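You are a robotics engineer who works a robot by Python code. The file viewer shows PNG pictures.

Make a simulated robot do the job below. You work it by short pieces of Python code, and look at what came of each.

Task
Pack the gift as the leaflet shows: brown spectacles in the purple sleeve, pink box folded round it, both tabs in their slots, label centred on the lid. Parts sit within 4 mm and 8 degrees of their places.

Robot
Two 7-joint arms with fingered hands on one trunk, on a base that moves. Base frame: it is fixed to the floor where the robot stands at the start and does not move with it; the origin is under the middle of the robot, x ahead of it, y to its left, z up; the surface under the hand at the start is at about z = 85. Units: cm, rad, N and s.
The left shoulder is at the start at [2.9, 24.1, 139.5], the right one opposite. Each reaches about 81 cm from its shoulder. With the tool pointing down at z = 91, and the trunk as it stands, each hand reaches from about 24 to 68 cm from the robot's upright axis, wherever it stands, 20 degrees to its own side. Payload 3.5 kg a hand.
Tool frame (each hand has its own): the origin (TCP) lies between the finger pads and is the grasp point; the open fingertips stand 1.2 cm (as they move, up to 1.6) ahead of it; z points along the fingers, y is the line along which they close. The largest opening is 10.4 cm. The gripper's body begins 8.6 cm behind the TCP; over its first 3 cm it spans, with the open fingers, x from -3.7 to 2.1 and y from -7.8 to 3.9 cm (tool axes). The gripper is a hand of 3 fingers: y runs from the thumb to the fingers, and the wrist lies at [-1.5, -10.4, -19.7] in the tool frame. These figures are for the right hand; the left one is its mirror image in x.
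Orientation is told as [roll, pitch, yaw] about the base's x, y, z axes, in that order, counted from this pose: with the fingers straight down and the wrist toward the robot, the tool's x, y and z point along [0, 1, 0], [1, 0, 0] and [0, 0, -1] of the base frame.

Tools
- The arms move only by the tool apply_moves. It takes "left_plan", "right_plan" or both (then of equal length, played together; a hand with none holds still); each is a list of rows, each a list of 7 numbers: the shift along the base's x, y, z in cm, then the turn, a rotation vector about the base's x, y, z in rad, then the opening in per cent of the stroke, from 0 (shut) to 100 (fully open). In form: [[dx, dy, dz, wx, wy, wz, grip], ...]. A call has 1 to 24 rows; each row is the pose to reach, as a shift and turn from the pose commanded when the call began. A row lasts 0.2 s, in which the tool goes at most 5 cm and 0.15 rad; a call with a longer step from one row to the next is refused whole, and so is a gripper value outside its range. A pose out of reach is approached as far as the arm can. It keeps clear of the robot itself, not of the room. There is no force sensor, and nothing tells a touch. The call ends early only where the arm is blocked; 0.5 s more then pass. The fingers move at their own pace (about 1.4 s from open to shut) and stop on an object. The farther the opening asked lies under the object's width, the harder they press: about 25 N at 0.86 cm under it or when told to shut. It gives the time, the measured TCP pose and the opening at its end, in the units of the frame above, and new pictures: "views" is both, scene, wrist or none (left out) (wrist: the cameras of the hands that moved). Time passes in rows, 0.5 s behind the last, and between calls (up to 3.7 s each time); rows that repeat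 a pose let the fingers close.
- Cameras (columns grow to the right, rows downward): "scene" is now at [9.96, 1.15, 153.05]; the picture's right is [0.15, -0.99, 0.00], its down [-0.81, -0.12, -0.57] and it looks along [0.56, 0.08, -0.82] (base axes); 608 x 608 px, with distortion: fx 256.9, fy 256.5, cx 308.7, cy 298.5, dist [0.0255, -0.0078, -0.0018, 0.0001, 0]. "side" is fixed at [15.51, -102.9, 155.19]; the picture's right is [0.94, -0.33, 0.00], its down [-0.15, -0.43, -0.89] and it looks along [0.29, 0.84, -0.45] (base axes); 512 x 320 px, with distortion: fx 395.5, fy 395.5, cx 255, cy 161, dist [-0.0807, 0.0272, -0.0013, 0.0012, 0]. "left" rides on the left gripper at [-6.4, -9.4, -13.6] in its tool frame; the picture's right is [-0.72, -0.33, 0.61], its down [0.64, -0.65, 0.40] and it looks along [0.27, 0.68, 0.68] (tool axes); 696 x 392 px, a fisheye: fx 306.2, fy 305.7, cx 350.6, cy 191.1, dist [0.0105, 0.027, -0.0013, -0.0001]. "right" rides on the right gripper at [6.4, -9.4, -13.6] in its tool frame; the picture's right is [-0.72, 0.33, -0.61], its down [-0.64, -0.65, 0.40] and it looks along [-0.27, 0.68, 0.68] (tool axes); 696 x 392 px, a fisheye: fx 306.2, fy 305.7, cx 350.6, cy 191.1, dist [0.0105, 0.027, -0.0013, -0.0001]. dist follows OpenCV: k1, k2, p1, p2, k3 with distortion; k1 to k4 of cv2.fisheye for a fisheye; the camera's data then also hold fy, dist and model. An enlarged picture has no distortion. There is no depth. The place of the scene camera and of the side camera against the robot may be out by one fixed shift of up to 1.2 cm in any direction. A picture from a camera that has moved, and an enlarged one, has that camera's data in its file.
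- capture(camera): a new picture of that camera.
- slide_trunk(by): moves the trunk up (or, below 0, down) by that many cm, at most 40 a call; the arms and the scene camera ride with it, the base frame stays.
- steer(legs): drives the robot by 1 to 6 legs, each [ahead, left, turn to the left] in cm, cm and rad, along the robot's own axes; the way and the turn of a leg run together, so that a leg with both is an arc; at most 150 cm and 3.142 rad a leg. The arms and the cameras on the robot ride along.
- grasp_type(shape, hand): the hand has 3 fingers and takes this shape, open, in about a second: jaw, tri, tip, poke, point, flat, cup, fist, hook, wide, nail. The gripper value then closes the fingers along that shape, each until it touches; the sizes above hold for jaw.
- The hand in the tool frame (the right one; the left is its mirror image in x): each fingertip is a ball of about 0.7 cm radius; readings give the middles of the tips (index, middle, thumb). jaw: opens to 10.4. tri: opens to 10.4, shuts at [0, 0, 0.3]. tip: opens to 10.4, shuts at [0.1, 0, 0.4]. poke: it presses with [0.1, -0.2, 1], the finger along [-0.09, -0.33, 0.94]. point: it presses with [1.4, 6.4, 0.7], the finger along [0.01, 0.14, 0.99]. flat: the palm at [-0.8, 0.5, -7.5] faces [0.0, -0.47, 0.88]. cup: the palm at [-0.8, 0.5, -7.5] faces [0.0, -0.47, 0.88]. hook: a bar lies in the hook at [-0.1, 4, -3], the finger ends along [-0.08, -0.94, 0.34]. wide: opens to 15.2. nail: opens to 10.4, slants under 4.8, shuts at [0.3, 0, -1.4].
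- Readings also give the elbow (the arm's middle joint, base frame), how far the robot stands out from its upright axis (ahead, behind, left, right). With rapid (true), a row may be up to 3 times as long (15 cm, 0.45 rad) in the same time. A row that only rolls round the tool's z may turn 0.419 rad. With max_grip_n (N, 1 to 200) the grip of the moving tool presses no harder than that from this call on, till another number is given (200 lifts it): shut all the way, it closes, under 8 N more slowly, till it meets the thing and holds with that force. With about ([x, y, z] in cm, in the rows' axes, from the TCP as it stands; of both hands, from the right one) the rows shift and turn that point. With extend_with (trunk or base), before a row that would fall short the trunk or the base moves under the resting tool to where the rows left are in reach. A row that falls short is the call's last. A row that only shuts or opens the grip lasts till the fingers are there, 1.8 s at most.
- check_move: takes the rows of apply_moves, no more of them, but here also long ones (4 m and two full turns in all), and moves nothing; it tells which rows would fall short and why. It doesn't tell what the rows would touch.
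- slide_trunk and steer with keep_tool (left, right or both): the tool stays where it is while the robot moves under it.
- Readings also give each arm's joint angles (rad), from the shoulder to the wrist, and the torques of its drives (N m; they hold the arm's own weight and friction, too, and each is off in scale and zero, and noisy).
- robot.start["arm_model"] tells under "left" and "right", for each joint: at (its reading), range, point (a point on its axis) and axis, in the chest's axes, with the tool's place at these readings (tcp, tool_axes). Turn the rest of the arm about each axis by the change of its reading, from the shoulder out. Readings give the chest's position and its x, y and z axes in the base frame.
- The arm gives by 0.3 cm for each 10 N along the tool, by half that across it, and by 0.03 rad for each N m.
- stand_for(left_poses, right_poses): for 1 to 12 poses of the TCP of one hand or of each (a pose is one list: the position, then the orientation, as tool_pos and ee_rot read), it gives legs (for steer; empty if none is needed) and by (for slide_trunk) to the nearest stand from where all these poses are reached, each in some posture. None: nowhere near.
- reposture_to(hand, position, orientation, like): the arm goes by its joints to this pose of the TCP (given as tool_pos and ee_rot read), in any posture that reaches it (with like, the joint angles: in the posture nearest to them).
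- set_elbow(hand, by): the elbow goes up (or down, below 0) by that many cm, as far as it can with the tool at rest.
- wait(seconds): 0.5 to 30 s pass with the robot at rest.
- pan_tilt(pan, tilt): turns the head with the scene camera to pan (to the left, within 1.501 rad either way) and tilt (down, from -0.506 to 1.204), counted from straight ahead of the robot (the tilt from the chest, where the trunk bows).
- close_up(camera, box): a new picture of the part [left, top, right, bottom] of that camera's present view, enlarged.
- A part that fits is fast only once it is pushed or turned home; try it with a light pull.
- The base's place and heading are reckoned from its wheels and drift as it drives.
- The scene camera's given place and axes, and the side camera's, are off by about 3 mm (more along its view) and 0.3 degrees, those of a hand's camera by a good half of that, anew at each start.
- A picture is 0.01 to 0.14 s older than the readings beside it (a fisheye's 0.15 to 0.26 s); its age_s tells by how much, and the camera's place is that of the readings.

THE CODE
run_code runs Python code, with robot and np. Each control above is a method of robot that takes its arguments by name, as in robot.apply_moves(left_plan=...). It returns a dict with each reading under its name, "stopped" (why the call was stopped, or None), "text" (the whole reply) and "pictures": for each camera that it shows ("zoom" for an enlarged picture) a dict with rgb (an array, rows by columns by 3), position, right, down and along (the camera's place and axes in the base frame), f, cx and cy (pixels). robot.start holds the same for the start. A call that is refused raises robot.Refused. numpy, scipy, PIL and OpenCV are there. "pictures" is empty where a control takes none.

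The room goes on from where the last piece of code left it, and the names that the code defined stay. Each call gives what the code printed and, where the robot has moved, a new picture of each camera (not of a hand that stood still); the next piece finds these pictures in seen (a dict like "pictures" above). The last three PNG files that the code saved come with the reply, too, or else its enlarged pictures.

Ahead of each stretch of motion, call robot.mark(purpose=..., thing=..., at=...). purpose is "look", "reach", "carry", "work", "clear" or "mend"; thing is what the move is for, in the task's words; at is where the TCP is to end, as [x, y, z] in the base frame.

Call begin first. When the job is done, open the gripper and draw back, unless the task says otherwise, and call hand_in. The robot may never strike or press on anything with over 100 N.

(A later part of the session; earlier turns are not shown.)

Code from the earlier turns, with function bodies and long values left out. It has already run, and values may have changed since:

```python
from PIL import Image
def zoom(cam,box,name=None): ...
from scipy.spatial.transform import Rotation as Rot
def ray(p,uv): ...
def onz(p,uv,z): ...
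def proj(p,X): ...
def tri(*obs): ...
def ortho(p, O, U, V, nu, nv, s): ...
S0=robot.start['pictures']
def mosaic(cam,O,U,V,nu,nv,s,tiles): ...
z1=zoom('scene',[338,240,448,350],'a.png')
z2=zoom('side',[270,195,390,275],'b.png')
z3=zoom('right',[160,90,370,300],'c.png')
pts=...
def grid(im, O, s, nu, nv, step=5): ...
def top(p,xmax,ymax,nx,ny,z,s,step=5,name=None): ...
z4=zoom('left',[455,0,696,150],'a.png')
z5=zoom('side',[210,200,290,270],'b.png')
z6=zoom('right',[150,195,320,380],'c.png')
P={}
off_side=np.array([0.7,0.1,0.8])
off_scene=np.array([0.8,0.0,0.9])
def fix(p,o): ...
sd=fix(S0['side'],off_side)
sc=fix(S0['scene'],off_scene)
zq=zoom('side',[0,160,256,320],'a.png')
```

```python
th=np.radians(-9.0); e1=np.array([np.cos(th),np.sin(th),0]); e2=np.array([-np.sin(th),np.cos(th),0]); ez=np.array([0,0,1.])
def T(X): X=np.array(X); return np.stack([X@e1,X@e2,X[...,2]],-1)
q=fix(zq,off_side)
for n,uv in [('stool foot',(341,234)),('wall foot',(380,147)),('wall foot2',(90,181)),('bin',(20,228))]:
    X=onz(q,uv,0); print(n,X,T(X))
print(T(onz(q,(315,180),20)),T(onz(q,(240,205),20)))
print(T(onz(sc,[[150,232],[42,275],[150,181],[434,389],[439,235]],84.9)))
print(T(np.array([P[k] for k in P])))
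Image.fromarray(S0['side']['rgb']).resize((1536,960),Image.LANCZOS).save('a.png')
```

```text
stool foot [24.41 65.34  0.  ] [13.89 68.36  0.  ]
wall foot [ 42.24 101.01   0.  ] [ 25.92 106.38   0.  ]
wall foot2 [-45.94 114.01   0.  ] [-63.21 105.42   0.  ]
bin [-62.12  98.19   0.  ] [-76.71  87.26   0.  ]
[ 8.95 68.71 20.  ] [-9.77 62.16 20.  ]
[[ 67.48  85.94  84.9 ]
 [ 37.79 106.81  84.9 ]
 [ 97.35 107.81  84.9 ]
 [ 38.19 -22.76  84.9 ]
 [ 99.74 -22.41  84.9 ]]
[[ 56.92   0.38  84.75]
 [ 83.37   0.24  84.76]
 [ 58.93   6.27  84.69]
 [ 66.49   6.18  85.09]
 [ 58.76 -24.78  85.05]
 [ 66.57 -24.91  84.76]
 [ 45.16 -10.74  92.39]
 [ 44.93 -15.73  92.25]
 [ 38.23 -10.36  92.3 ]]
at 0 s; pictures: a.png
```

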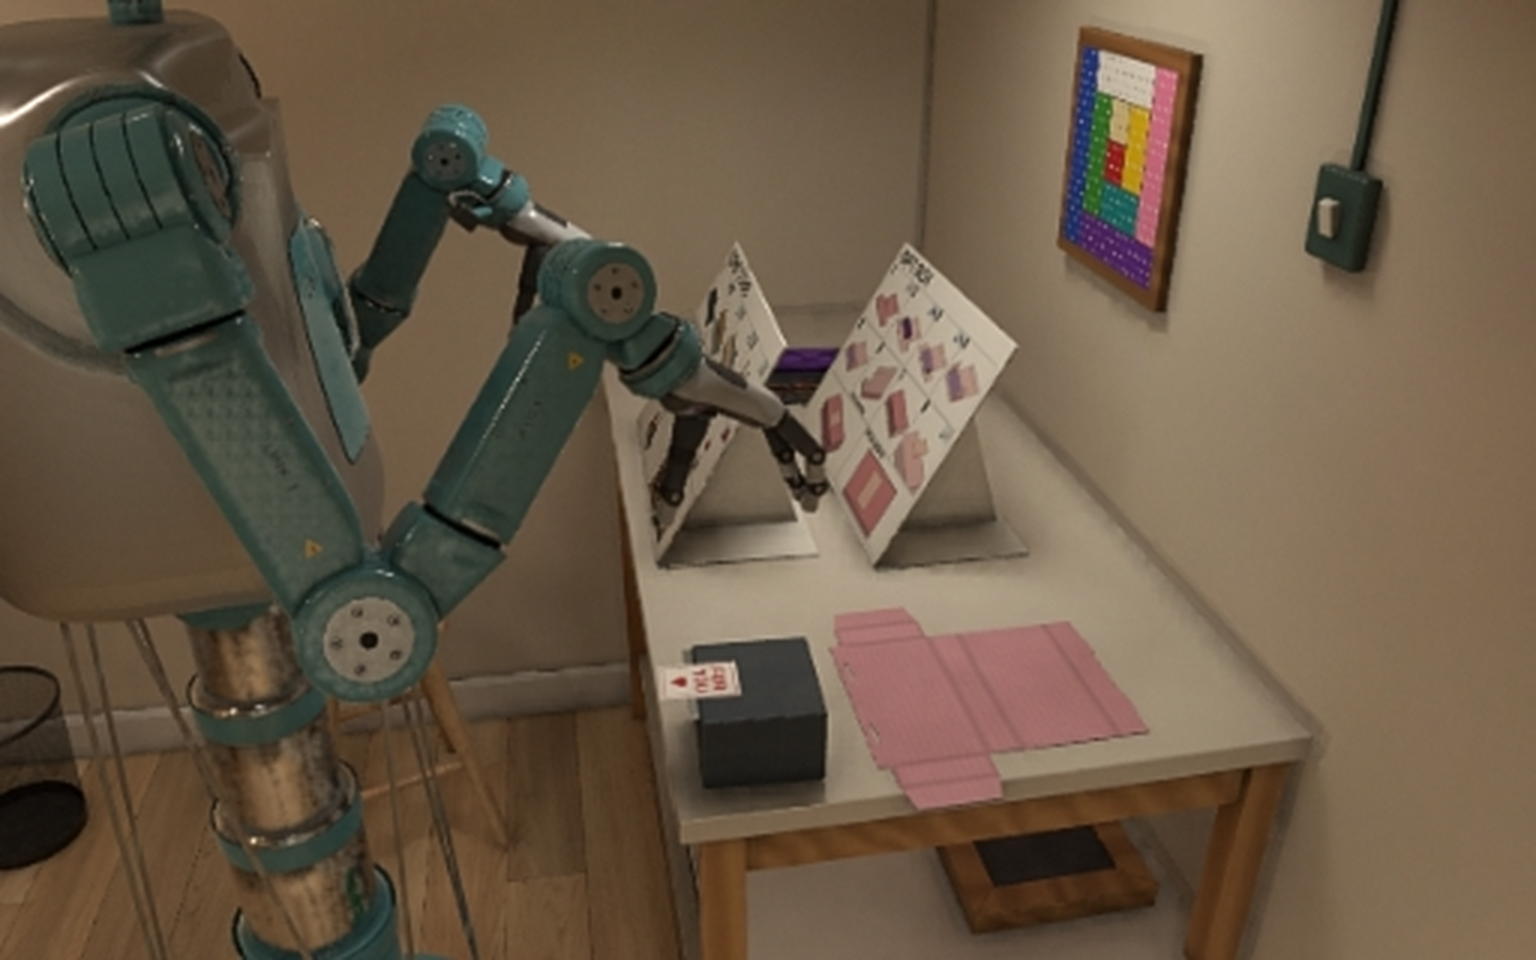

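```python
robot.mark(purpose='look',thing='way to the purple sleeve and brown spectacles',at=[36.3,19.0,113.1])
r=robot.pan_tilt(pan=1.1,tilt=0.9)
print(r['text']); print({a:b for a,b in r['pictures']['scene'].items() if a!='rgb'})
```

```text
t: 1.6
left_tool_pos: [36.31, 19.0, 113.07]
left_ee_rot: [0.001, 0.0, 0.0]
left_gripper_width: 10.39
left_shape: jaw
left_fingertips: [[-0.6, 5.83, 0.3], [1.05, 5.89, 0.41], [-0.01, -5.84, 0.17]]
left_joint angles: [0.218, 0.225, -0.271, 2.489, 0.086, -1.991, 0.377]
left_joint torques: [6.55, 0.61, 1.47, 3.43, -0.19, 0.6, -0.02]
left_elbow: [11.38, 30.12, 111.15]
right_tool_pos: [41.62, -21.69, 110.99]
right_ee_rot: [0.0, 0.002, -0.001]
right_gripper_width: 10.36
right_shape: jaw
right_fingertips: [[0.63, 5.75, 0.31], [-1.07, 5.96, 0.31], [-0.01, -5.89, 0.22]]
right_joint angles: [0.248, 0.216, -0.152, 2.274, 0.136, -1.817, 0.262]
right_joint torques: [7.36, 1.11, 1.38, 3.84, -0.11, 0.56, 0.0]
right_elbow: [12.23, -30.1, 111.5]
trunk travel left (down, up): [-49.0, 26.4]
robot x, y, heading: [-0.51, 0.14, 0.002]
stands out: [49.3, 24.0, 36.2, 35.9]
chest position: [0.95, 0.04, 139.75]
chest axes: [[0.9997, 0.0, -0.0256], [0.0, 1.0, 0.0], [0.0256, 0.0, 0.9997]]
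head pan, tilt: [1.098, 0.899]
{'position': array([  5.97,   7.39, 153.6 ]), 'right': array([ 0.89, -0.45,  0.  ]), 'down': array([-0.36, -0.7 , -0.62]), 'along': array([ 0.28,  0.55, -0.78]), 'f': 256.9, 'cx': 308.7, 'cy': 298.5, 'fy': 256.5, 'dist': array([ 0.03, -0.01, -0.  ,  0.  ,  0.  ]), 'model': 'radial', 'age_s': 0.049}
at 2 s; pictures: scene, side
```

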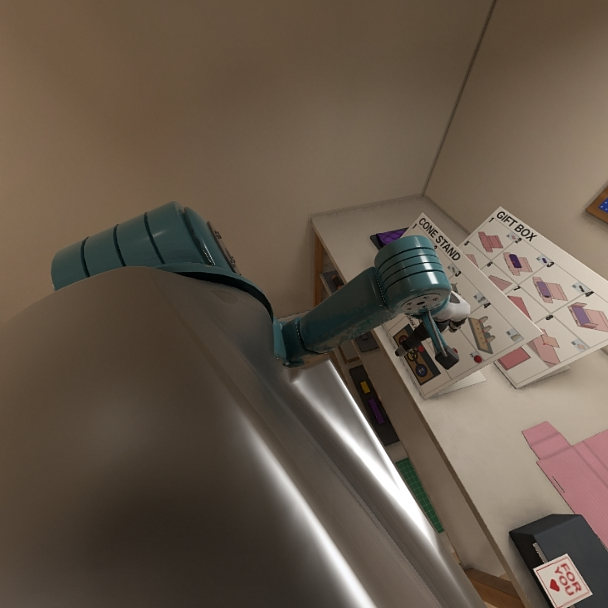

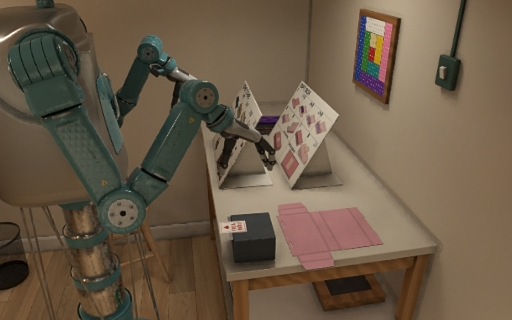

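```python
za=zoom('side',[60,200,200,300],'a.png')
zb=zoom('scene',[355,205,415,265],'b.png')
zc=zoom('side',[0,230,140,320],'c.png')
```

```text
at 2 s; pictures: a.png, b.png, c.png
```

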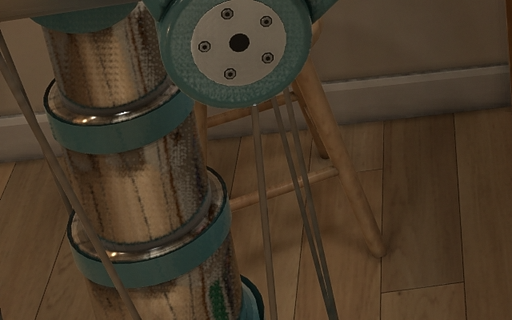

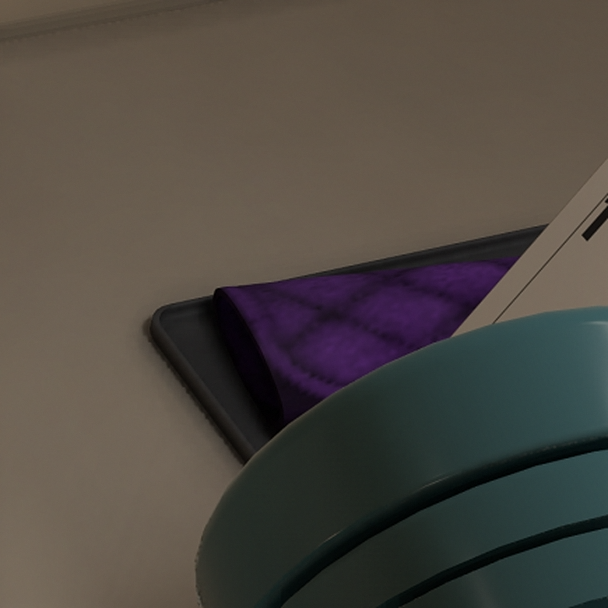

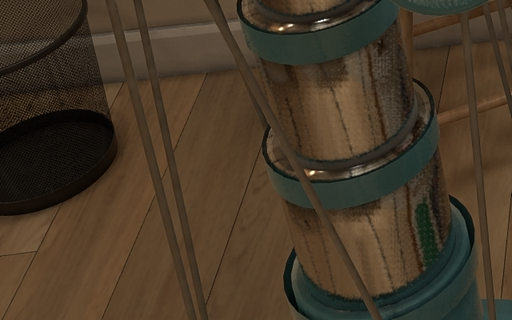

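```python
AM=robot.start['arm_model']
R0=np.array([[0,1,0],[1,0,0],[0,0,-1.]]).T
def rpy2R(r): return Rot.from_euler('xyz',r).as_matrix()@R0
def R2rpy(R): return Rot.from_matrix(R@R0.T).as_euler('xyz')
def W(t): t=np.array(t,float); return t[...,0:1]*e1+t[...,1:2]*e2+t[...,2:3]*ez
def fk(h,q,cp,ca):
    m=AM[h]; R=np.eye(3); t=np.zeros(3); pts=[]; axs=[]
    for i in range(7):
        p=R@np.array(m['point'][i])+t; a=R@np.array(m['axis'][i]); a/=np.linalg.norm(a)
        pts.append(p); axs.append(a)
        Ri=Rot.from_rotvec(a*(q[i]-m['at'][i])).as_matrix()
        R=Ri@R; t=Ri@(t-p)+p
    C=np.array(ca).T
    tcp=C@(R@np.array(m['tcp'])+t)+cp
    return tcp,C@R@np.array(m['tool_axes']).T,np.array(pts)@C.T+cp,np.array(axs)@C.T
st=r
for h in('left','right'):
    a=fk(h,st[h+'_joint angles'],np.array(st['chest position']),st['chest axes']); print(a[0],a[1],a[2])
for pos in ([64,66,86.5],[67,80,86.5]):
    for yaw in (-90,):
        print(pos,robot.stand_for(left_poses=[list(W(pos))+[0,0,np.radians(yaw)+th]]))
print([m for m in dir(robot) if not m.startswith('_')])
```

```text
[ 36.3   18.96 113.37] [[ 0.  1. -0.]
 [ 1. -0. -0.]
 [-0. -0. -1.]] [[  2.95  17.39 139.7 ]
 [  2.95  24.09 139.7 ]
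 [  4.64  26.11 131.04]
 [ 11.32  30.07 111.2 ]
 [ 17.69  26.87 117.28]
 [ 25.89  20.51 133.11]
 [ 29.19  20.5  128.71]]
[ 41.7  -21.72 111.14] [[-0.  1. -0.]
 [ 1.  0.  0.]
 [ 0. -0. -1.]] [[  2.95 -17.31 139.7 ]
 [  2.95 -24.01 139.7 ]
 [  4.9  -25.95 131.07]
 [ 12.24 -30.05 111.5 ]
 [ 19.87 -28.01 116.51]
 [ 31.26 -23.25 130.87]
 [ 34.57 -23.25 126.47]]
[64, 66, 86.5] {'stopped': None, 'text': 'legs: [[15.0, 30.0, 0.0], [0.0, 0.0, -0.262]]\nby: -40.0', 'legs': [[15.0, 30.0, 0.0], [0.0, 0.0, -0.262]], 'by': -40.0, 'pictures': {}}
[67, 80, 86.5] {'stopped': None, 'text': 'legs: [[15.0, 37.5, 0.0], [0.0, 0.0, -0.262]]\nby: -40.0', 'legs': [[15.0, 37.5, 0.0], [0.0, 0.0, -0.262]], 'by': -40.0, 'pictures': {}}
['Refused', 'start']
at 2 s; pictures: scene, side
```

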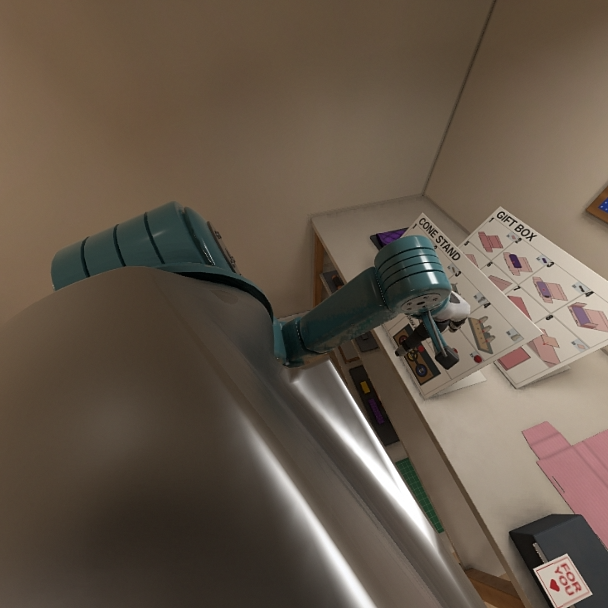

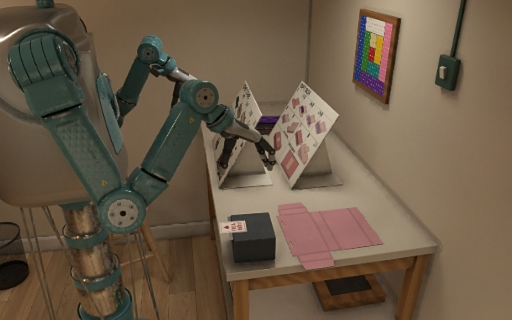

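```python
sc1=fix(seen['scene'],off_scene)
for n,a,b in [('coneTL',(153,198),(245,81)),('coneTR',(299,232),(261,115)),('coneBR',(285,337),(220,188)),('giftTL',(212,160),(302,81)),('giftTR',(341,181),(339,114)),('giftBR',(323,278),(291,188))]:
    X,e=tri((sc,a),(sd,b)); print(n,T(X),e)
q=fix(zb,off_scene)
print('tray corner',T(onz(q,(155,312),85.8)),'mouth',T(onz(q,[(220,290),(283,415)],86.6)),T(onz(q,(545,228),85.8)))
zs2=fix(zoom('side',[250,108,290,140]),off_side)
print(T(onz(zs2,[(280,80),(230,165)],86.5)),T(onz(zs2,[(170,208),(280,195),(240,238),(185,222)],86)),T(onz(zs2,[(200,262)],85.5)))
# base radius from hand cameras
for z in (10,20,30):
    print(z,np.linalg.norm(onz(S0['right'],[(20,305),(70,316),(100,345),(115,385)],z)[:,:2]-[-.5,.14],axis=1),np.linalg.norm(onz(S0['left'],[(575,385),(590,335),(630,302),(670,300)],z)[:,:2]-[-.5,.14],axis=1))
```

```text
coneTL [ 57.24  61.7  111.19] [0.26 0.26]
coneTR [ 55.88  19.52 111.58] [0.36 0.36]
coneBR [40.96 19.7  85.02] [0.41 0.41]
giftTL [ 80.44  56.89 111.11] [0.04 0.04]
giftTR [ 80.54  14.98 111.66] [0.01 0.01]
giftBR [65.43 14.88 85.36] [0.16 0.16]
tray corner [57.54 84.27 85.8 ] mouth [[60.15 83.85 86.6 ]
 [58.85 75.97 86.6 ]] [76.07 84.24 85.8 ]
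[[74.05 82.78 86.5 ]
 [69.21 71.99 86.5 ]] [[65.61 68.43 86.  ]
 [71.01 69.08 86.  ]
 [68.07 64.31 86.  ]
 [65.96 66.64 86.  ]] [65.94 63.05 85.5 ]
10 [25.23 24.18 23.85 23.92] [22.15 22.74 24.46 25.53]
20 [23.9  24.67 24.92 24.68] [22.38 23.36 24.09 23.81]
30 [23.01 25.3  26.   25.52] [22.72 23.98 23.89 22.4 ]
at 2 s; pictures: 040_zoom.png
```

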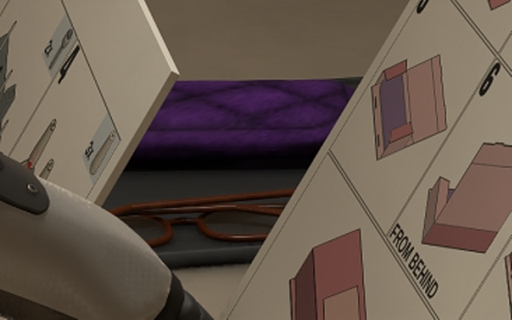

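```python
RT=np.stack([e1,e2,ez],1)
def Rz(d): return Rot.from_euler('z',d,degrees=True).as_matrix()
def Rx(d): return Rot.from_euler('x',d,degrees=True).as_matrix()
def Ry(d): return Rot.from_euler('y',d,degrees=True).as_matrix()
def ori(yaw=0,pitch=0,roll=0):
    # table-frame tool orientation; roll about closing axis (+ = fingers lean to the hand's left), pitch (+ = fingers lean forward)
    return Rz(yaw)@Ry(-pitch)@Rx(roll)@R0
def chest(x,y,hd,dz=0):
    C=Rz(hd)@np.array([[0.9997,0,-0.0256],[0,1,0],[0.0256,0,0.9997]]).T
    return np.array([x,y,139.75+dz])+Rz(hd)@np.array([1.46,-0.1,0]),C.T
def ik(h,q,p,R,cp,ca,it=60,qb=None):
    q=np.array(q,float); rg=np.array(AM[h]['range'])
    for k in range(it):
        t,Rm,pts,ax=fk(h,q,cp,ca)
        e=np.r_[(p-t)/20,Rot.from_matrix(R@Rm.T).as_rotvec()]
        if np.linalg.norm(e)<1e-4 and qb is None: break
        J=np.vstack([np.cross(ax,t-pts).T/20,ax.T])
        Jp=J.T@np.linalg.inv(J@J.T+1e-3*np.eye(6))
        dq=Jp@e
        lim=np.where(q<rg[:,0]+.25,rg[:,0]+.25-q,0)+np.where(q>rg[:,1]-.25,rg[:,1]-.25-q,0)
        b=0.3*lim+(0 if qb is None else 0.1*(qb-q))
        dq+=(np.eye(7)-np.linalg.pinv(J)@J)@b
        m=np.abs(dq).max()
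        if m>.3: dq*=.3/m
        q=np.clip(q+dq,rg[:,0],rg[:,1])
    t,Rm,pts,ax=fk(h,q,cp,ca)
    return q,np.linalg.norm(p-t),np.linalg.norm(Rot.from_matrix(R@Rm.T).as_rotvec()),pts
def quad(a,b,c,n=30):
    u,v=np.meshgrid(np.linspace(0,1,n),np.linspace(0,1,n)); a,b,c=map(np.array,(a,b,c))
    return (b+u[...,None]*(a-b)+v[...,None]*(c-b)).reshape(-1,3)
OB={'cone':quad([56.6,61.7,111.4],[56.2,19.5,111.4],[41,19.7,85],45),'gift':quad([80.5,56.9,111.3],[80.5,15,111.3],[65.4,14.9,85],45),
    'disp':np.vstack([quad([41,-7,92.3],[41,-19.5,92.3],[53.5,-19.5,92.3],13),quad([38.2,-10.4,92.3],[38,-15.5,92.3],[42,-15.5,92.3],5)])}
def segd(Pn,a,b):
    d=b-a; t=np.clip((Pn-a)@d/max(d@d,1e-9),0,1); return np.linalg.norm(Pn-a-t[:,None]*d,axis=1).min()
def handcaps(h,t,R,op=10.4):
    s=1 if h=='right' else -1
    f=lambda x,y,z:t+R@np.array([s*x,y,z])
    o=op/2+.7
    return [('wrist',f(-1.5,-10.4,-19.7),f(-1.5,-10.4,-19.7),7),('palm',f(-1.2,-7,-15),f(-.5,1.5,-8),3.3),('cam',f(6.4,-9.4,-13.6),f(3,-9,-16),2.3),
            ('fing',f(-.2,3,-7),f(-.2,o+.8,-3),2.2),('ftip',f(-.2,o+.8,-3),f(-.2,o,.3),1.3),('thumb',f(0,-4,-9),f(0,-o-.3,-3),1.8),('ttip',f(0,-o-.3,-3),f(0,-o,.3),.9)]
def clear(h,q,cp,ca,op=10.4):
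    t,R,pts,ax=fk(h,q,cp,ca)
    caps=[('upper',pts[1],pts[3],6),('fore',pts[3],pts[5],5.5)]+handcaps(h,t,R,op)
    best=min((segd(Pn,a,b)-r,n,k) for n,a,b,r in caps for k,Pn in OB.items())
    return round(best[0],1),best[1],best[2]
qL=np.array(st['left_joint angles']);qR=np.array(st['right_joint angles'])
for (x,y,hd,dz) in [(11,36,-25,-15),(11,36,-30,-20),(11,36,-35,-20),(11,36,-35,-25)]:
    cp,ca=chest(x,y,hd,dz); print(x,y,hd,dz)
    for p,R in [([62,72,118],ori(-90)),([62.5,66.7,86],ori(-90)),([67,79.5,86.5],ori(-90)),([66,79.5,86.5],ori(-90,0,10))]:
        q,ep,er,pts=ik('left',[.8,.8,-.5,1.3,0,-1,0],np.array(p,float),R,cp,ca,100)
        print('  ',p,q,round(ep,2),round(er,3),pts[3],pts[5],clear('left',q,cp,ca,7))
```

```text
11 36 -25 -15
   [62, 72, 118] [ 0.56  1.78 -0.34  1.35  2.35 -1.68 -1.32] 0.0 0.0 [ 36.42  83.33 130.73] [ 63.51  82.44 137.72] (np.float64(9.1), 'ftip', 'cone')
   [62.5, 66.7, 86] [ 0.07  1.39 -0.47  1.36  2.2  -1.04 -1.63] 0.0 0.0 [ 39.3   81.69 118.06] [ 64.01  77.14 105.72] (np.float64(4.3), 'fing', 'gift')
   [67, 79.5, 86.5] [ 0.79  1.06 -0.5   0.24  1.72 -1.64 -2.16] 0.21 0.006 [ 46.71  74.09 114.95] [ 68.28  89.73 106.36] (np.float64(10.1), 'upper', 'cone')
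   [66, 79.5, 86.5] [ 0.43  1.4  -0.94  0.84  2.55 -1.21 -2.2 ] 0.0 0.0 [ 40.68  80.99 118.69] [ 64.06  89.94 106.18] (np.float64(15.6), 'fing', 'gift')
11 36 -30 -20
   [62, 72, 118] [ 0.73  1.91 -0.45  1.29  2.41 -1.79 -1.3 ] 0.0 0.0 [ 37.24  81.86 128.06] [ 63.51  82.44 137.72] (np.float64(9.1), 'ftip', 'cone')
   [62.5, 66.7, 86] [ 0.49  1.71 -1.12  1.51  2.59 -0.91 -1.79] 0.0 0.0 [ 41.4   81.   121.77] [ 64.01  77.14 105.72] (np.float64(4.3), 'fing', 'gift')
   [67, 79.5, 86.5] [ 0.59  1.45 -1.04  0.67  2.49 -1.48 -2.06] 0.0 0.0 [ 44.68  78.44 115.37] [ 68.51  89.94 106.22] (np.float64(14.0), 'upper', 'cone')
   [66, 79.5, 86.5] [ 0.88  1.66 -1.57  1.02  2.79 -1.16 -2.24] 0.0 0.0 [ 41.14  81.24 119.69] [ 64.06  89.94 106.18] (np.float64(15.6), 'fing', 'gift')
11 36 -35 -20
   [62, 72, 118] [ 0.87  2.06 -0.71  1.31  2.5  -1.76 -1.38] 0.0 0.0 [ 36.76  80.73 129.67] [ 63.51  82.44 137.72] (np.float64(9.1), 'ftip', 'cone')
   [62.5, 66.7, 86] [ 0.8   1.82 -1.51  1.55  2.67 -0.89 -1.88] 0.0 0.0 [ 42.25  79.92 123.11] [ 64.01  77.14 105.72] (np.float64(4.3), 'fing', 'gift')
   [67, 79.5, 86.5] [ 0.86  1.58 -1.64  0.71  2.83 -1.41 -2.2 ] 0.0 0.0 [ 46.35  77.33 117.78] [ 68.51  89.94 106.22] (np.float64(12.9), 'upper', 'cone')
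   [66, 79.5, 86.5] [-0.61  1.87 -0.92  1.04  0.6   1.23  0.39] 0.0 0.0 [ 48.92  74.67 124.11] [ 64.06  89.94 106.19] (np.float64(13.0), 'upper', 'cone')
11 36 -35 -25
   [62, 72, 118] [ 0.74  2.03 -0.44  1.17  2.47 -1.9  -1.3 ] 0.0 0.0 [ 38.37  79.71 125.71] [ 63.51  82.44 137.72] (np.float64(9.1), 'ftip', 'cone')
   [62.5, 66.7, 86] [ 0.83  1.91 -1.41  1.61  2.6  -0.97 -1.75] 0.0 0.0 [ 40.27  80.6  120.14] [ 64.01  77.14 105.72] (np.float64(4.3), 'fing', 'gift')
   [67, 79.5, 86.5] [ 0.89  1.69 -1.49  0.83  2.68 -1.46 -2.07] 0.0 0.0 [ 44.57  78.7  115.4 ] [ 68.51  89.94 106.22] (np.float64(13.2), 'upper', 'cone')
   [66, 79.5, 86.5] [-0.51  2.01 -1.1   1.12  0.68  1.3   0.38] 0.0 0.0 [ 49.17  73.2  122.97] [ 64.06  89.94 106.19] (np.float64(11.1), 'upper', 'cone')
at 2 s; pictures: none, as the robot has not moved
```

```python
def follow(h,q,way,cp,ca,n=8,op=7,verbose=True):
    t,R,_,_=fk(h,q,cp,ca)
    for p,R2 in way:
        p=np.array(p,float); rv=Rot.from_matrix(R2@R.T).as_rotvec(); worst=(99,); E=0
        for k in range(1,n+1):
            q,ep,er,pts=ik(h,q,t+(p-t)*k/n,Rot.from_rotvec(rv*k/n).as_matrix()@R,cp,ca,40)
            worst=min(worst,clear(h,q,cp,ca,op)); E=max(E,ep+20*er)
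        if verbose: print('  ',h,p,q,'err %.2f'%E,'elb',pts[3],'clr',float(worst[0]),worst[1:])
        t,R=p,R2
    return q
for (x,y,hd,dz) in [(11,36,-30,0),(11,36,-30,-10),(11,36,-30,-20)]:
    cp,ca=chest(x,y,hd,dz); print(x,y,hd,dz,cp)
    ho=np.array([x,y,117])+Rz(hd)@np.array([34,4,0])
    q=follow('left',qL,[([55,68,120],ori(-70)),([62.5,70,104],ori(-90)),([62.5,66.7,86],ori(-90)),([62.5,70,104],ori(-90)),([55,68,118],ori(-90)),(ho,ori(-90+hd))],cp,ca)
    q=follow('right',qR,[(ho+Rz(hd)@np.array([7.5,0,0]),ori(90+hd,0,20))],cp,ca)
```

```text
11 36 -30 0 [ 12.21  35.18 139.75]
   left [ 55.  68. 120.] [-0.5   0.82  1.22  2.03  1.67 -1.84 -0.76] err 4.31 elb [ 30.43  79.92 123.04] clr -0.0 ('ftip', 'cone')
   left [ 62.5  70.  104. ] [-0.3   0.94  0.61  1.38  1.59 -1.62 -1.52] err 0.00 elb [ 36.09  78.46 123.39] clr 2.8 ('fing', 'cone')
   left [62.5 66.7 86. ] [ 0.07  0.74  0.23  0.81  1.42 -1.36 -1.93] err 0.00 elb [ 39.56  71.18 117.98] clr 4.3 ('fing', 'gift')
   left [ 62.5  70.  104. ] [-0.31  0.95  0.61  1.38  1.61 -1.61 -1.52] err 0.00 elb [ 36.07  78.66 123.68] clr 5.4 ('fing', 'gift')
   left [ 55.  68. 118.] [-0.58  0.91  1.12  1.9   1.79 -1.84 -1.1 ] err 0.00 elb [ 31.49  81.18 125.47] clr 2.0 ('fing', 'cone')
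   left [ 42.44  22.46 117.  ] [-1.09  2.57  0.93  2.11  2.   -0.43 -0.39] err 0.77 elb [ 54.51  55.28 149.88] clr 5.7 ('ftip', 'cone')
   right [ 48.94  18.71 117.  ] [ 0.93 -0.08 -0.53  1.3   1.16 -1.84 -0.52] err 0.00 elb [ 25.53   4.18 123.06] clr 6.0 ('ftip', 'cone')
11 36 -30 -10 [ 12.21  35.18 129.75]
   left [ 55.  68. 120.] [-0.49  1.05  1.39  1.97  1.87 -1.96 -0.55] err 5.01 elb [ 34.85  81.75 118.56] clr -2.2 ('palm', 'cone')
   left [ 62.5  70.  104. ] [-0.55  1.13  0.85  1.51  1.83 -1.64 -1.35] err 0.00 elb [ 36.36  81.59 119.52] clr 2.8 ('fing', 'cone')
   left [62.5 66.7 86. ] [-0.26  0.99  0.24  1.27  1.72 -1.3  -1.61] err 0.00 elb [ 37.17  78.12 113.62] clr 4.3 ('fing', 'gift')
   left [ 62.5  70.  104. ] [-0.59  1.15  0.86  1.51  1.85 -1.62 -1.35] err 0.00 elb [ 36.29  81.84 120.11] clr 5.4 ('fing', 'gift')
   left [ 55.  68. 118.] [-0.7   1.11  1.38  1.86  2.01 -1.91 -0.93] err 0.00 elb [ 34.32  82.88 121.24] clr 2.0 ('fing', 'cone')
   left [ 42.44  22.46 117.  ] [-0.96  2.5   1.15  2.09  2.21 -0.7  -0.42] err 0.00 elb [ 53.14  57.75 142.83] clr 5.7 ('ftip', 'cone')
   right [ 48.94  18.71 117.  ] [ 1.17 -0.03 -0.6   1.29  1.4  -1.86 -0.33] err 0.00 elb [ 27.85   1.41 119.54] clr 5.5 ('ftip', 'cone')
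11 36 -30 -20 [ 12.21  35.18 119.75]
   left [ 55.  68. 120.] [-0.73  1.32  1.74  1.79  2.04 -2.01 -0.43] err 5.14 elb [ 37.78  82.73 116.55] clr -3.2 ('palm', 'cone')
   left [ 62.5  70.  104. ] [-0.92  1.29  1.29  1.53  2.03 -1.7  -1.23] err 0.00 elb [ 37.28  82.84 115.76] clr 2.8 ('fing', 'cone')
   left [62.5 66.7 86. ] [-0.88  1.31  0.64  1.51  2.1  -1.16 -1.51] err 0.00 elb [ 37.82  82.33 114.14] clr 4.3 ('fing', 'gift')
   left [ 62.5  70.  104. ] [-0.87  1.29  1.25  1.53  2.01 -1.72 -1.22] err 0.00 elb [ 37.4   82.73 115.34] clr 5.4 ('fing', 'gift')
   left [ 55.  68. 118.] [-0.95  1.33  1.79  1.71  2.18 -2.01 -0.79] err 0.00 elb [ 37.47  82.97 117.7 ] clr 2.0 ('fing', 'cone')
   left [ 42.44  22.46 117.  ] [-0.99  2.48  1.48  1.94  2.27 -1.04 -0.34] err 0.00 elb [ 52.98  58.21 133.04] clr 5.7 ('ftip', 'cone')
   right [ 48.94  18.71 117.  ] [ 1.45 -0.04 -0.63  1.15  1.59 -1.88 -0.24] err 0.00 elb [ 29.4    0.76 117.62] clr 3.3 ('ftip', 'disp')
at 2 s; pictures: none, as the robot has not moved
```

```python
from scipy.spatial.transform import Slerp
from scipy.ndimage import gaussian_filter1d
cmd={}; grip={'left':100,'right':100}; last=[st]
def meas(h,r=None):
    r=r or last[0]; return RT.T@np.array(r[h+'_tool_pos']),RT.T@rpy2R(r[h+'_ee_rot'])
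def sync(hs=('left','right')):
    for h in hs: cmd[h]=meas(h)
def angs(R):
    a=Rot.from_matrix(R@R0.T).as_euler('ZYX',degrees=True); return np.array([a[0],-a[1],a[2]])
def show(r=None,j=False):
    r=r or last[0]
    x,y,hd=r['robot x, y, heading']
    print('t',r['t'],'stopped',r['stopped'],'base',T([x,y,0])[:2],round(np.degrees(hd-th),1),'chest z',r['chest position'][2])
    for h in('left','right'):
        p,R=meas(h,r); print(' ',h,p,angs(R),'w',r[h+'_gripper_width'],'err',p-cmd[h][0],'%.3f'%np.linalg.norm(Rot.from_matrix(R@cmd[h][1].T).as_rotvec()),'elb',T(r[h+'_elbow']))
        if j: print('     q',np.array(r[h+'_joint angles']),'tq',np.array(r[h+'_joint torques']),'tips',r[h+'_fingertips'])
sync()
def path(h,way,v,w,smooth):
    p0,Rc=cmd[h]; ps=[p0];Rs=[Rc];gs=[grip[h]]
    for a in way:
        ps.append(np.array(a[0],float) if a[0] is not None else ps[-1]); Rs.append(a[1] if len(a)>1 and a[1] is not None else Rs[-1]); gs.append(a[2] if len(a)>2 and a[2] is not None else gs[-1])
    d=[max(np.linalg.norm(ps[i+1]-ps[i])/v,np.linalg.norm(Rot.from_matrix(Rs[i+1]@Rs[i].T).as_rotvec())/w,abs(gs[i+1]-gs[i])/20,1e-3) for i in range(len(way))]
    return np.array(ps),Rs,np.array(gs,float),np.array(d)
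def rows_for(left=None,right=None,v=4.0,w=0.12,smooth=1.0,ease=True):
    D={h:path(h,wy,v,w,smooth) for h,wy in(('left',left),('right',right)) if wy is not None}
    if len(D)==2 and len(left)==len(right):
        d=np.maximum(D['left'][3],D['right'][3]); D={h:D[h][:3]+(d,) for h in D}
    L=max(x[3].sum() for x in D.values())
    n=int(np.ceil(L))+(2 if ease and L>2.5 else 0)
    vel=np.ones(n)
    if ease and L>2.5: vel[[0,-1]]=0.35; vel[[1,-2]]=0.7
    u=np.cumsum(vel)/vel.sum()
    out={}
    for h,(ps,Rs,gs,d) in D.items():
        s=np.r_[0,np.cumsum(d)]/d.sum(); uu=np.linspace(0,1,401)
        Pp=np.stack([np.interp(uu,s,ps[:,k]) for k in range(3)],1); Q=Slerp(s/s[-1],Rot.from_matrix(np.array(Rs)))(uu).as_quat()
        for i in range(1,len(Q)):
            if Q[i]@Q[i-1]<0: Q[i]*=-1
        if smooth>0 and len(ps)>2:
            def sm(A):
                B=np.vstack([2*A[0]-A[:0:-1],A,2*A[-1]-A[-2::-1]]); return gaussian_filter1d(B,min(smooth/L*400,90),axis=0)[400:801]
            Pp=sm(Pp);Q=sm(Q)
        Pi=np.stack([np.interp(u,uu,Pp[:,k]) for k in range(3)],1); Qi=np.stack([np.interp(u,uu,Q[:,k]) for k in range(4)],1)
        Ri=list(Rot.from_quat(Qi).as_matrix()); Pi[-1]=ps[-1];Ri[-1]=Rs[-1]
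        out[h]=list(zip(Pi,Ri,np.interp(u,s,gs)))
    return out
def torows(h,seq,base=None):
    p0,Rc=base or cmd[h]
    return [[float(x) for x in np.r_[RT@(p-p0),RT@Rot.from_matrix(R@Rc.T).as_rotvec(),np.clip(g,0,100)]] for p,R,g in seq]
def play(out,views='none',**kw):
    n=len(next(iter(out.values()))); k=int(np.ceil(n/24)); m=int(np.ceil(n/k))
    for i in range(0,n,m):
        a={h+'_plan':torows(h,s[i:i+m]) for h,s in out.items()}
        r=robot.apply_moves(**a,views=views if i+m>=n else 'none',**kw); last[0]=r
        for h,s in out.items(): e=s[i:i+m][-1]; cmd[h]=(e[0],e[1]); grip[h]=e[2]
        if r['stopped']:
            print('STOPPED',r['text']); sync(out.keys()); raise RuntimeError('stopped')
    return r
def go(left=None,right=None,v=4.0,w=0.12,smooth=1.0,ease=True,views='none',**kw):
    r=play(rows_for(left,right,v,w,smooth,ease),views,**kw); show(); return r
def chk(left=None,right=None,v=4.0,w=0.12,smooth=1.0):
    out=rows_for(left,right,v,w,smooth); a={}
    for h,s in out.items():
        idx=np.unique(np.linspace(0,len(s)-1,min(24,len(s))).round().astype(int)); a[h+'_plan']=torows(h,[s[i] for i in idx])
    r=robot.check_move(**a); print(len(s),'rows:',r['text']); return r
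def mark(purpose,thing,at): robot.mark(purpose=purpose,thing=thing,at=[float(x) for x in W(at)])
show()
# left hand out to the side, robot-relative (22,50,120), yaw -40
pL=RT.T@np.array([21.5,50,120]); RL=ori(-40+9)
chk(left=[(RT.T@np.array([34,36,117]),ori(-10),None),(pL,RL,70)])
```

```text
t 1.6 stopped None base [-0.53  0.06] 9.1 chest z 139.75
  left [ 32.89  24.45 113.07] [ 9.   -0.    0.06] w 10.39 err [0. 0. 0.] 0.000 elb [  6.53  31.53 111.15]
  right [ 44.5  -14.91 110.99] [ 8.94 -0.11  0.  ] w 10.36 err [0. 0. 0.] 0.000 elb [ 16.79 -27.82 111.5 ]
12 rows: every row is in reach
left fingertips at the last pose, as now bent (base frame): [[25.6, 45.8, 119.8], [26.7, 47.0, 119.7], [17.0, 53.8, 119.9]]
at 2 s; pictures: scene, side
```

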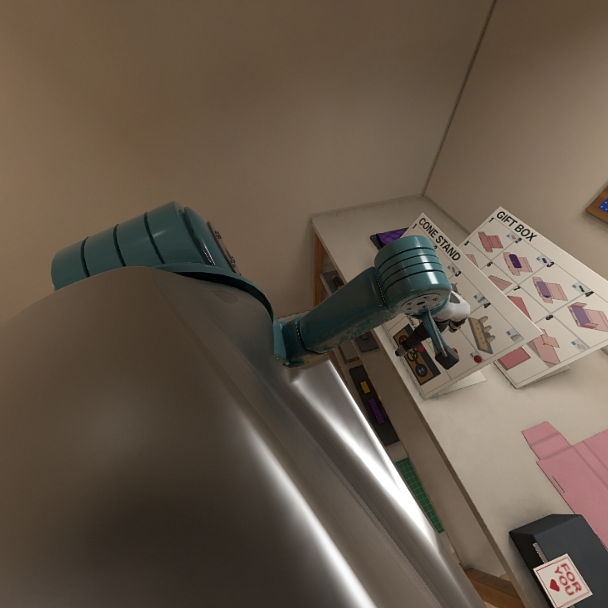

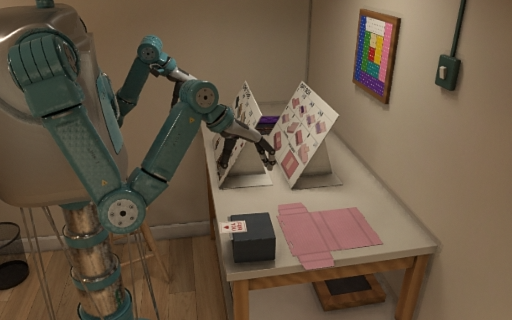

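```python
mark('reach','brown spectacles',pL)
r=go(left=[(RT.T@np.array([34,36,117]),ori(-10),None),(pL,RL,70)])
show(j=True)
a=fk('left',r['left_joint angles'],np.array(r['chest position']),r['chest axes']); print(a[0],r['left_tool_pos'],a[2][3],r['left_elbow'])
```

```text
t 4.5 stopped None base [-0.53  0.06] 9.1 chest z 139.5
  left [ 13.51  52.79 120.13] [-31.16   0.23   0.06] w 7.25 err [0.09 0.05 0.13] 0.005 elb [-15.22  46.98 125.6 ]
  right [ 44.48 -14.92 110.96] [ 8.94 -0.11  0.  ] w 10.36 err [-0.02 -0.   -0.03] 0.000 elb [ 16.83 -27.75 111.49]
t 4.5 stopped None base [-0.53  0.06] 9.1 chest z 139.5
  left [ 13.51  52.79 120.13] [-31.16   0.23   0.06] w 7.25 err [0.09 0.05 0.13] 0.005 elb [-15.22  46.98 125.6 ]
     q [-0.66  0.86  1.26  2.02  1.74 -1.73 -0.78] tq [0.44 8.95 4.71 2.02 0.35 0.36 0.05] tips [[-0.63, 4.33, 0.39], [1.05, 4.44, 0.36], [-0.08, -4.3, 0.31]]
  right [ 44.48 -14.92 110.96] [ 8.94 -0.11  0.  ] w 10.36 err [-0.02 -0.   -0.03] 0.000 elb [ 16.83 -27.75 111.49]
     q [ 0.24  0.22 -0.15  2.27  0.14 -1.81  0.26] tq [ 7.68  1.6   1.24  4.31 -0.13  0.49  0.01] tips [[0.63, 5.75, 0.31], [-1.07, 5.96, 0.31], [-0.01, -5.89, 0.22]]
[ 21.6   49.95 120.02] [21.6, 50.03, 120.13] [ -7.55  48.62 125.24] [-7.68, 48.78, 125.6]
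at 4 s; pictures: scene, left, side
```

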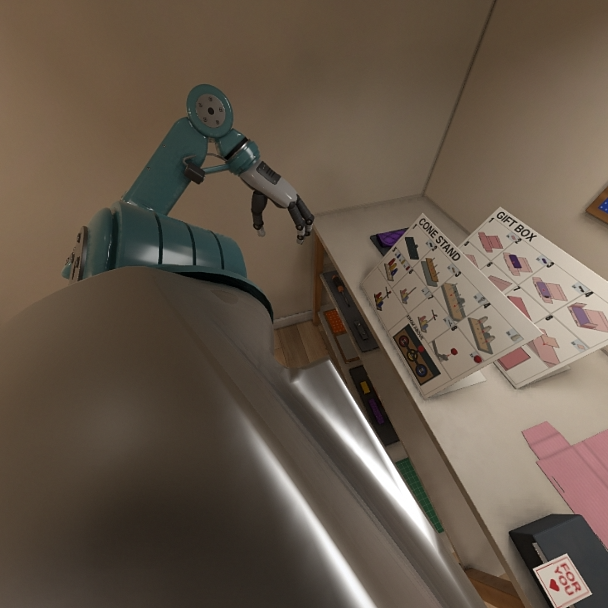

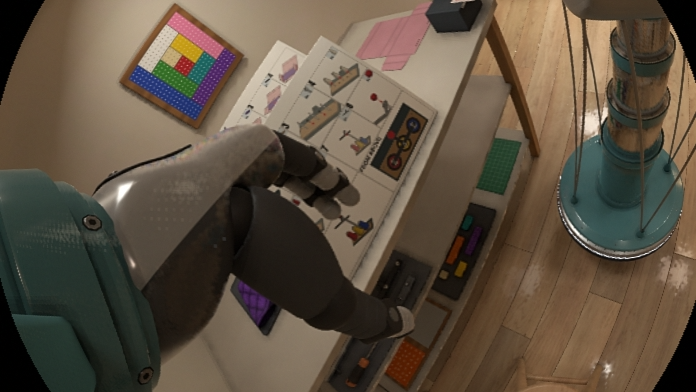

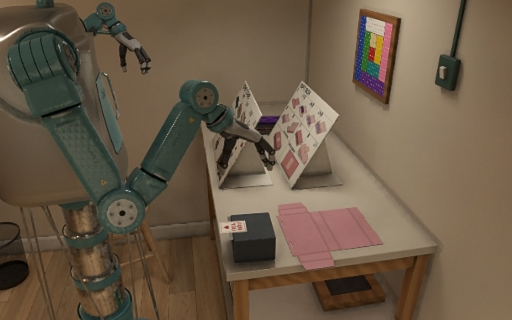

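```python
def ttop(p,xmax,ymax,nx,ny,z,s,step=5,name=None,gain=1.0):
    im=ortho(p,W([xmax,ymax,z]),-e2,-e1,ny,nx,s)
    im=np.clip(im*gain,0,255).astype(np.uint8)
    if step: im=grid(im,(xmax,ymax),s,ny,nx,step)
    if name: Image.fromarray(im).save(name)
    return im
ttop(seen['left'],60,90,100,130,0,8,10,'a.png',1.5)
zoom('left',[490,290,660,392],'b.png');
```

```text
at 4 s; pictures: a.png, b.png
```

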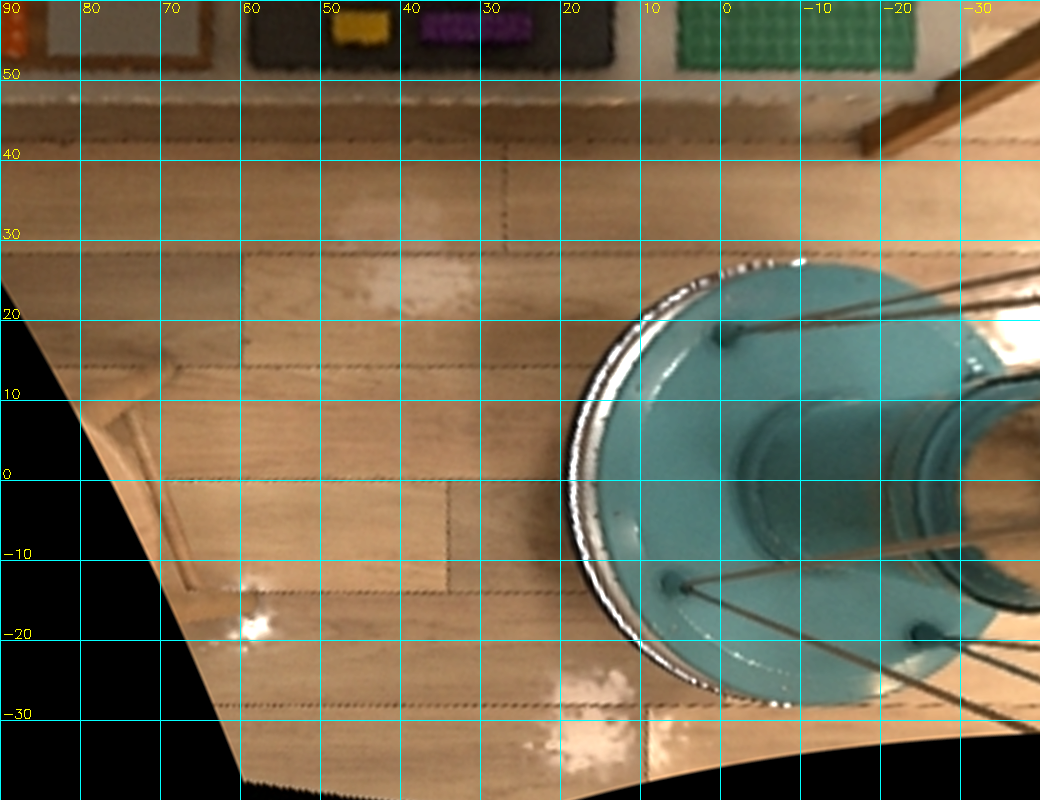

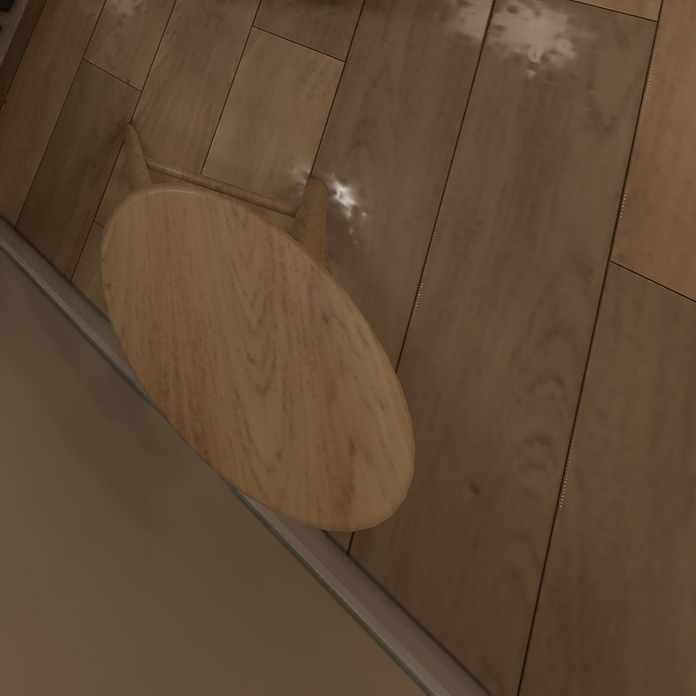

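```python
def basepose():
    x,y,hd=last[0]['robot x, y, heading']; p=T([x,y,0]); return p[0],p[1],np.degrees(hd-th)
def leg_to(x,y,hd):
    x0,y0,h0=basepose(); d=Rz(-h0)@np.array([x-x0,y-y0,0]); a=np.radians(hd-h0)
    u=Rz(-np.degrees(a)/2)@d/np.sinc(a/2/np.pi)
    return [float(u[0]),float(u[1]),float(a)]
def drive(x,y,hd,**kw):
    r=robot.steer(legs=[leg_to(x,y,hd)],**kw); last[0]=r; sync(); show(); return r
mark('reach','brown spectacles',[55,69,120])
r=drive(8.5,26,-30)
x,y,hd=basepose()
if abs(x-8.5)<2.5 and abs(y-26)<2.5 and not r['stopped']: r=drive(11,37,-30)
```

```text
t 7.0 stopped None base [ 9.26 27.13] -29.3 chest z 139.56
  left [ 52.83  60.05 120.14] [-69.55   0.06   0.06] w 7.52 err [0. 0. 0.] 0.000 elb [ 26.6   73.12 125.15]
  right [ 34.98 -12.33 110.99] [-29.45  -0.    -0.06] w 10.36 err [0. 0. 0.] 0.000 elb [  5.08  -5.05 111.52]
t 8.5 stopped None base [11.4  37.02] -30.2 chest z 139.69
  left [ 54.89  69.48 120.04] [-70.35   0.06   0.  ] w 7.52 err [0. 0. 0.] 0.000 elb [ 29.11  82.92 125.39]
  right [ 36.28  -2.72 110.93] [-30.19  -0.06  -0.06] w 10.36 err [0. 0. 0.] 0.000 elb [  6.49   4.86 111.61]
at 8 s; pictures: scene, right, left, side
```

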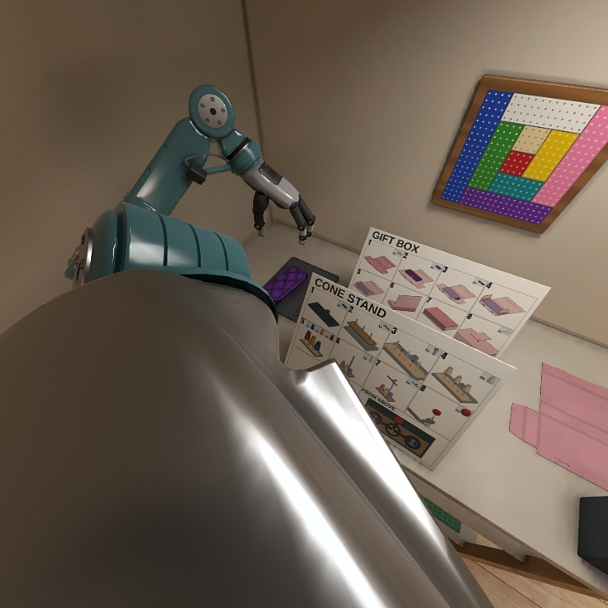

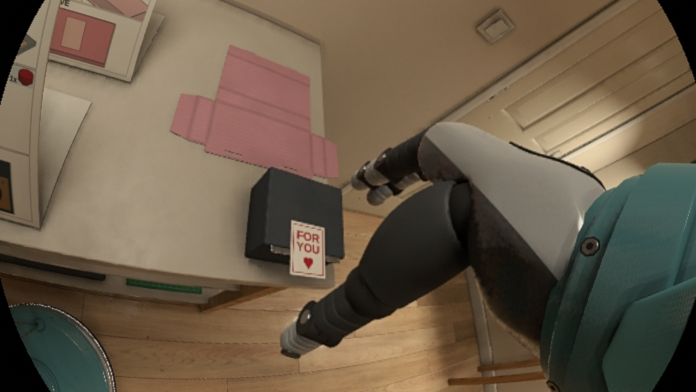

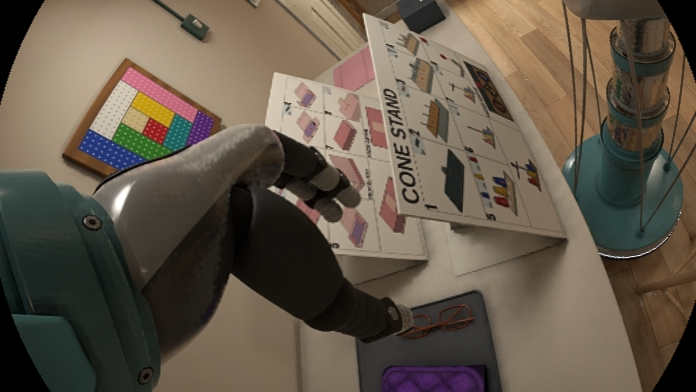

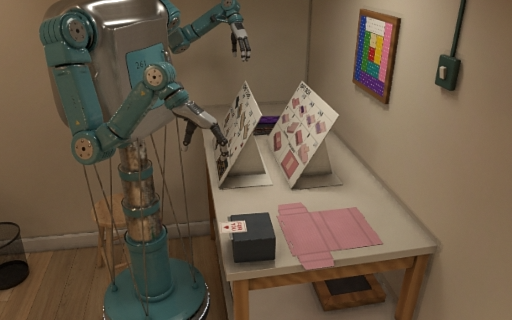

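```python
zt1=zoom('left',[355,275,505,392],'a.png')
ttop(zt1,82,88,28,28,86,32,2,'b.png',1.6)
zl=zoom('scene',[430,270,480,320],'c.png')
```

```text
at 8 s; pictures: a.png, b.png, c.png
```

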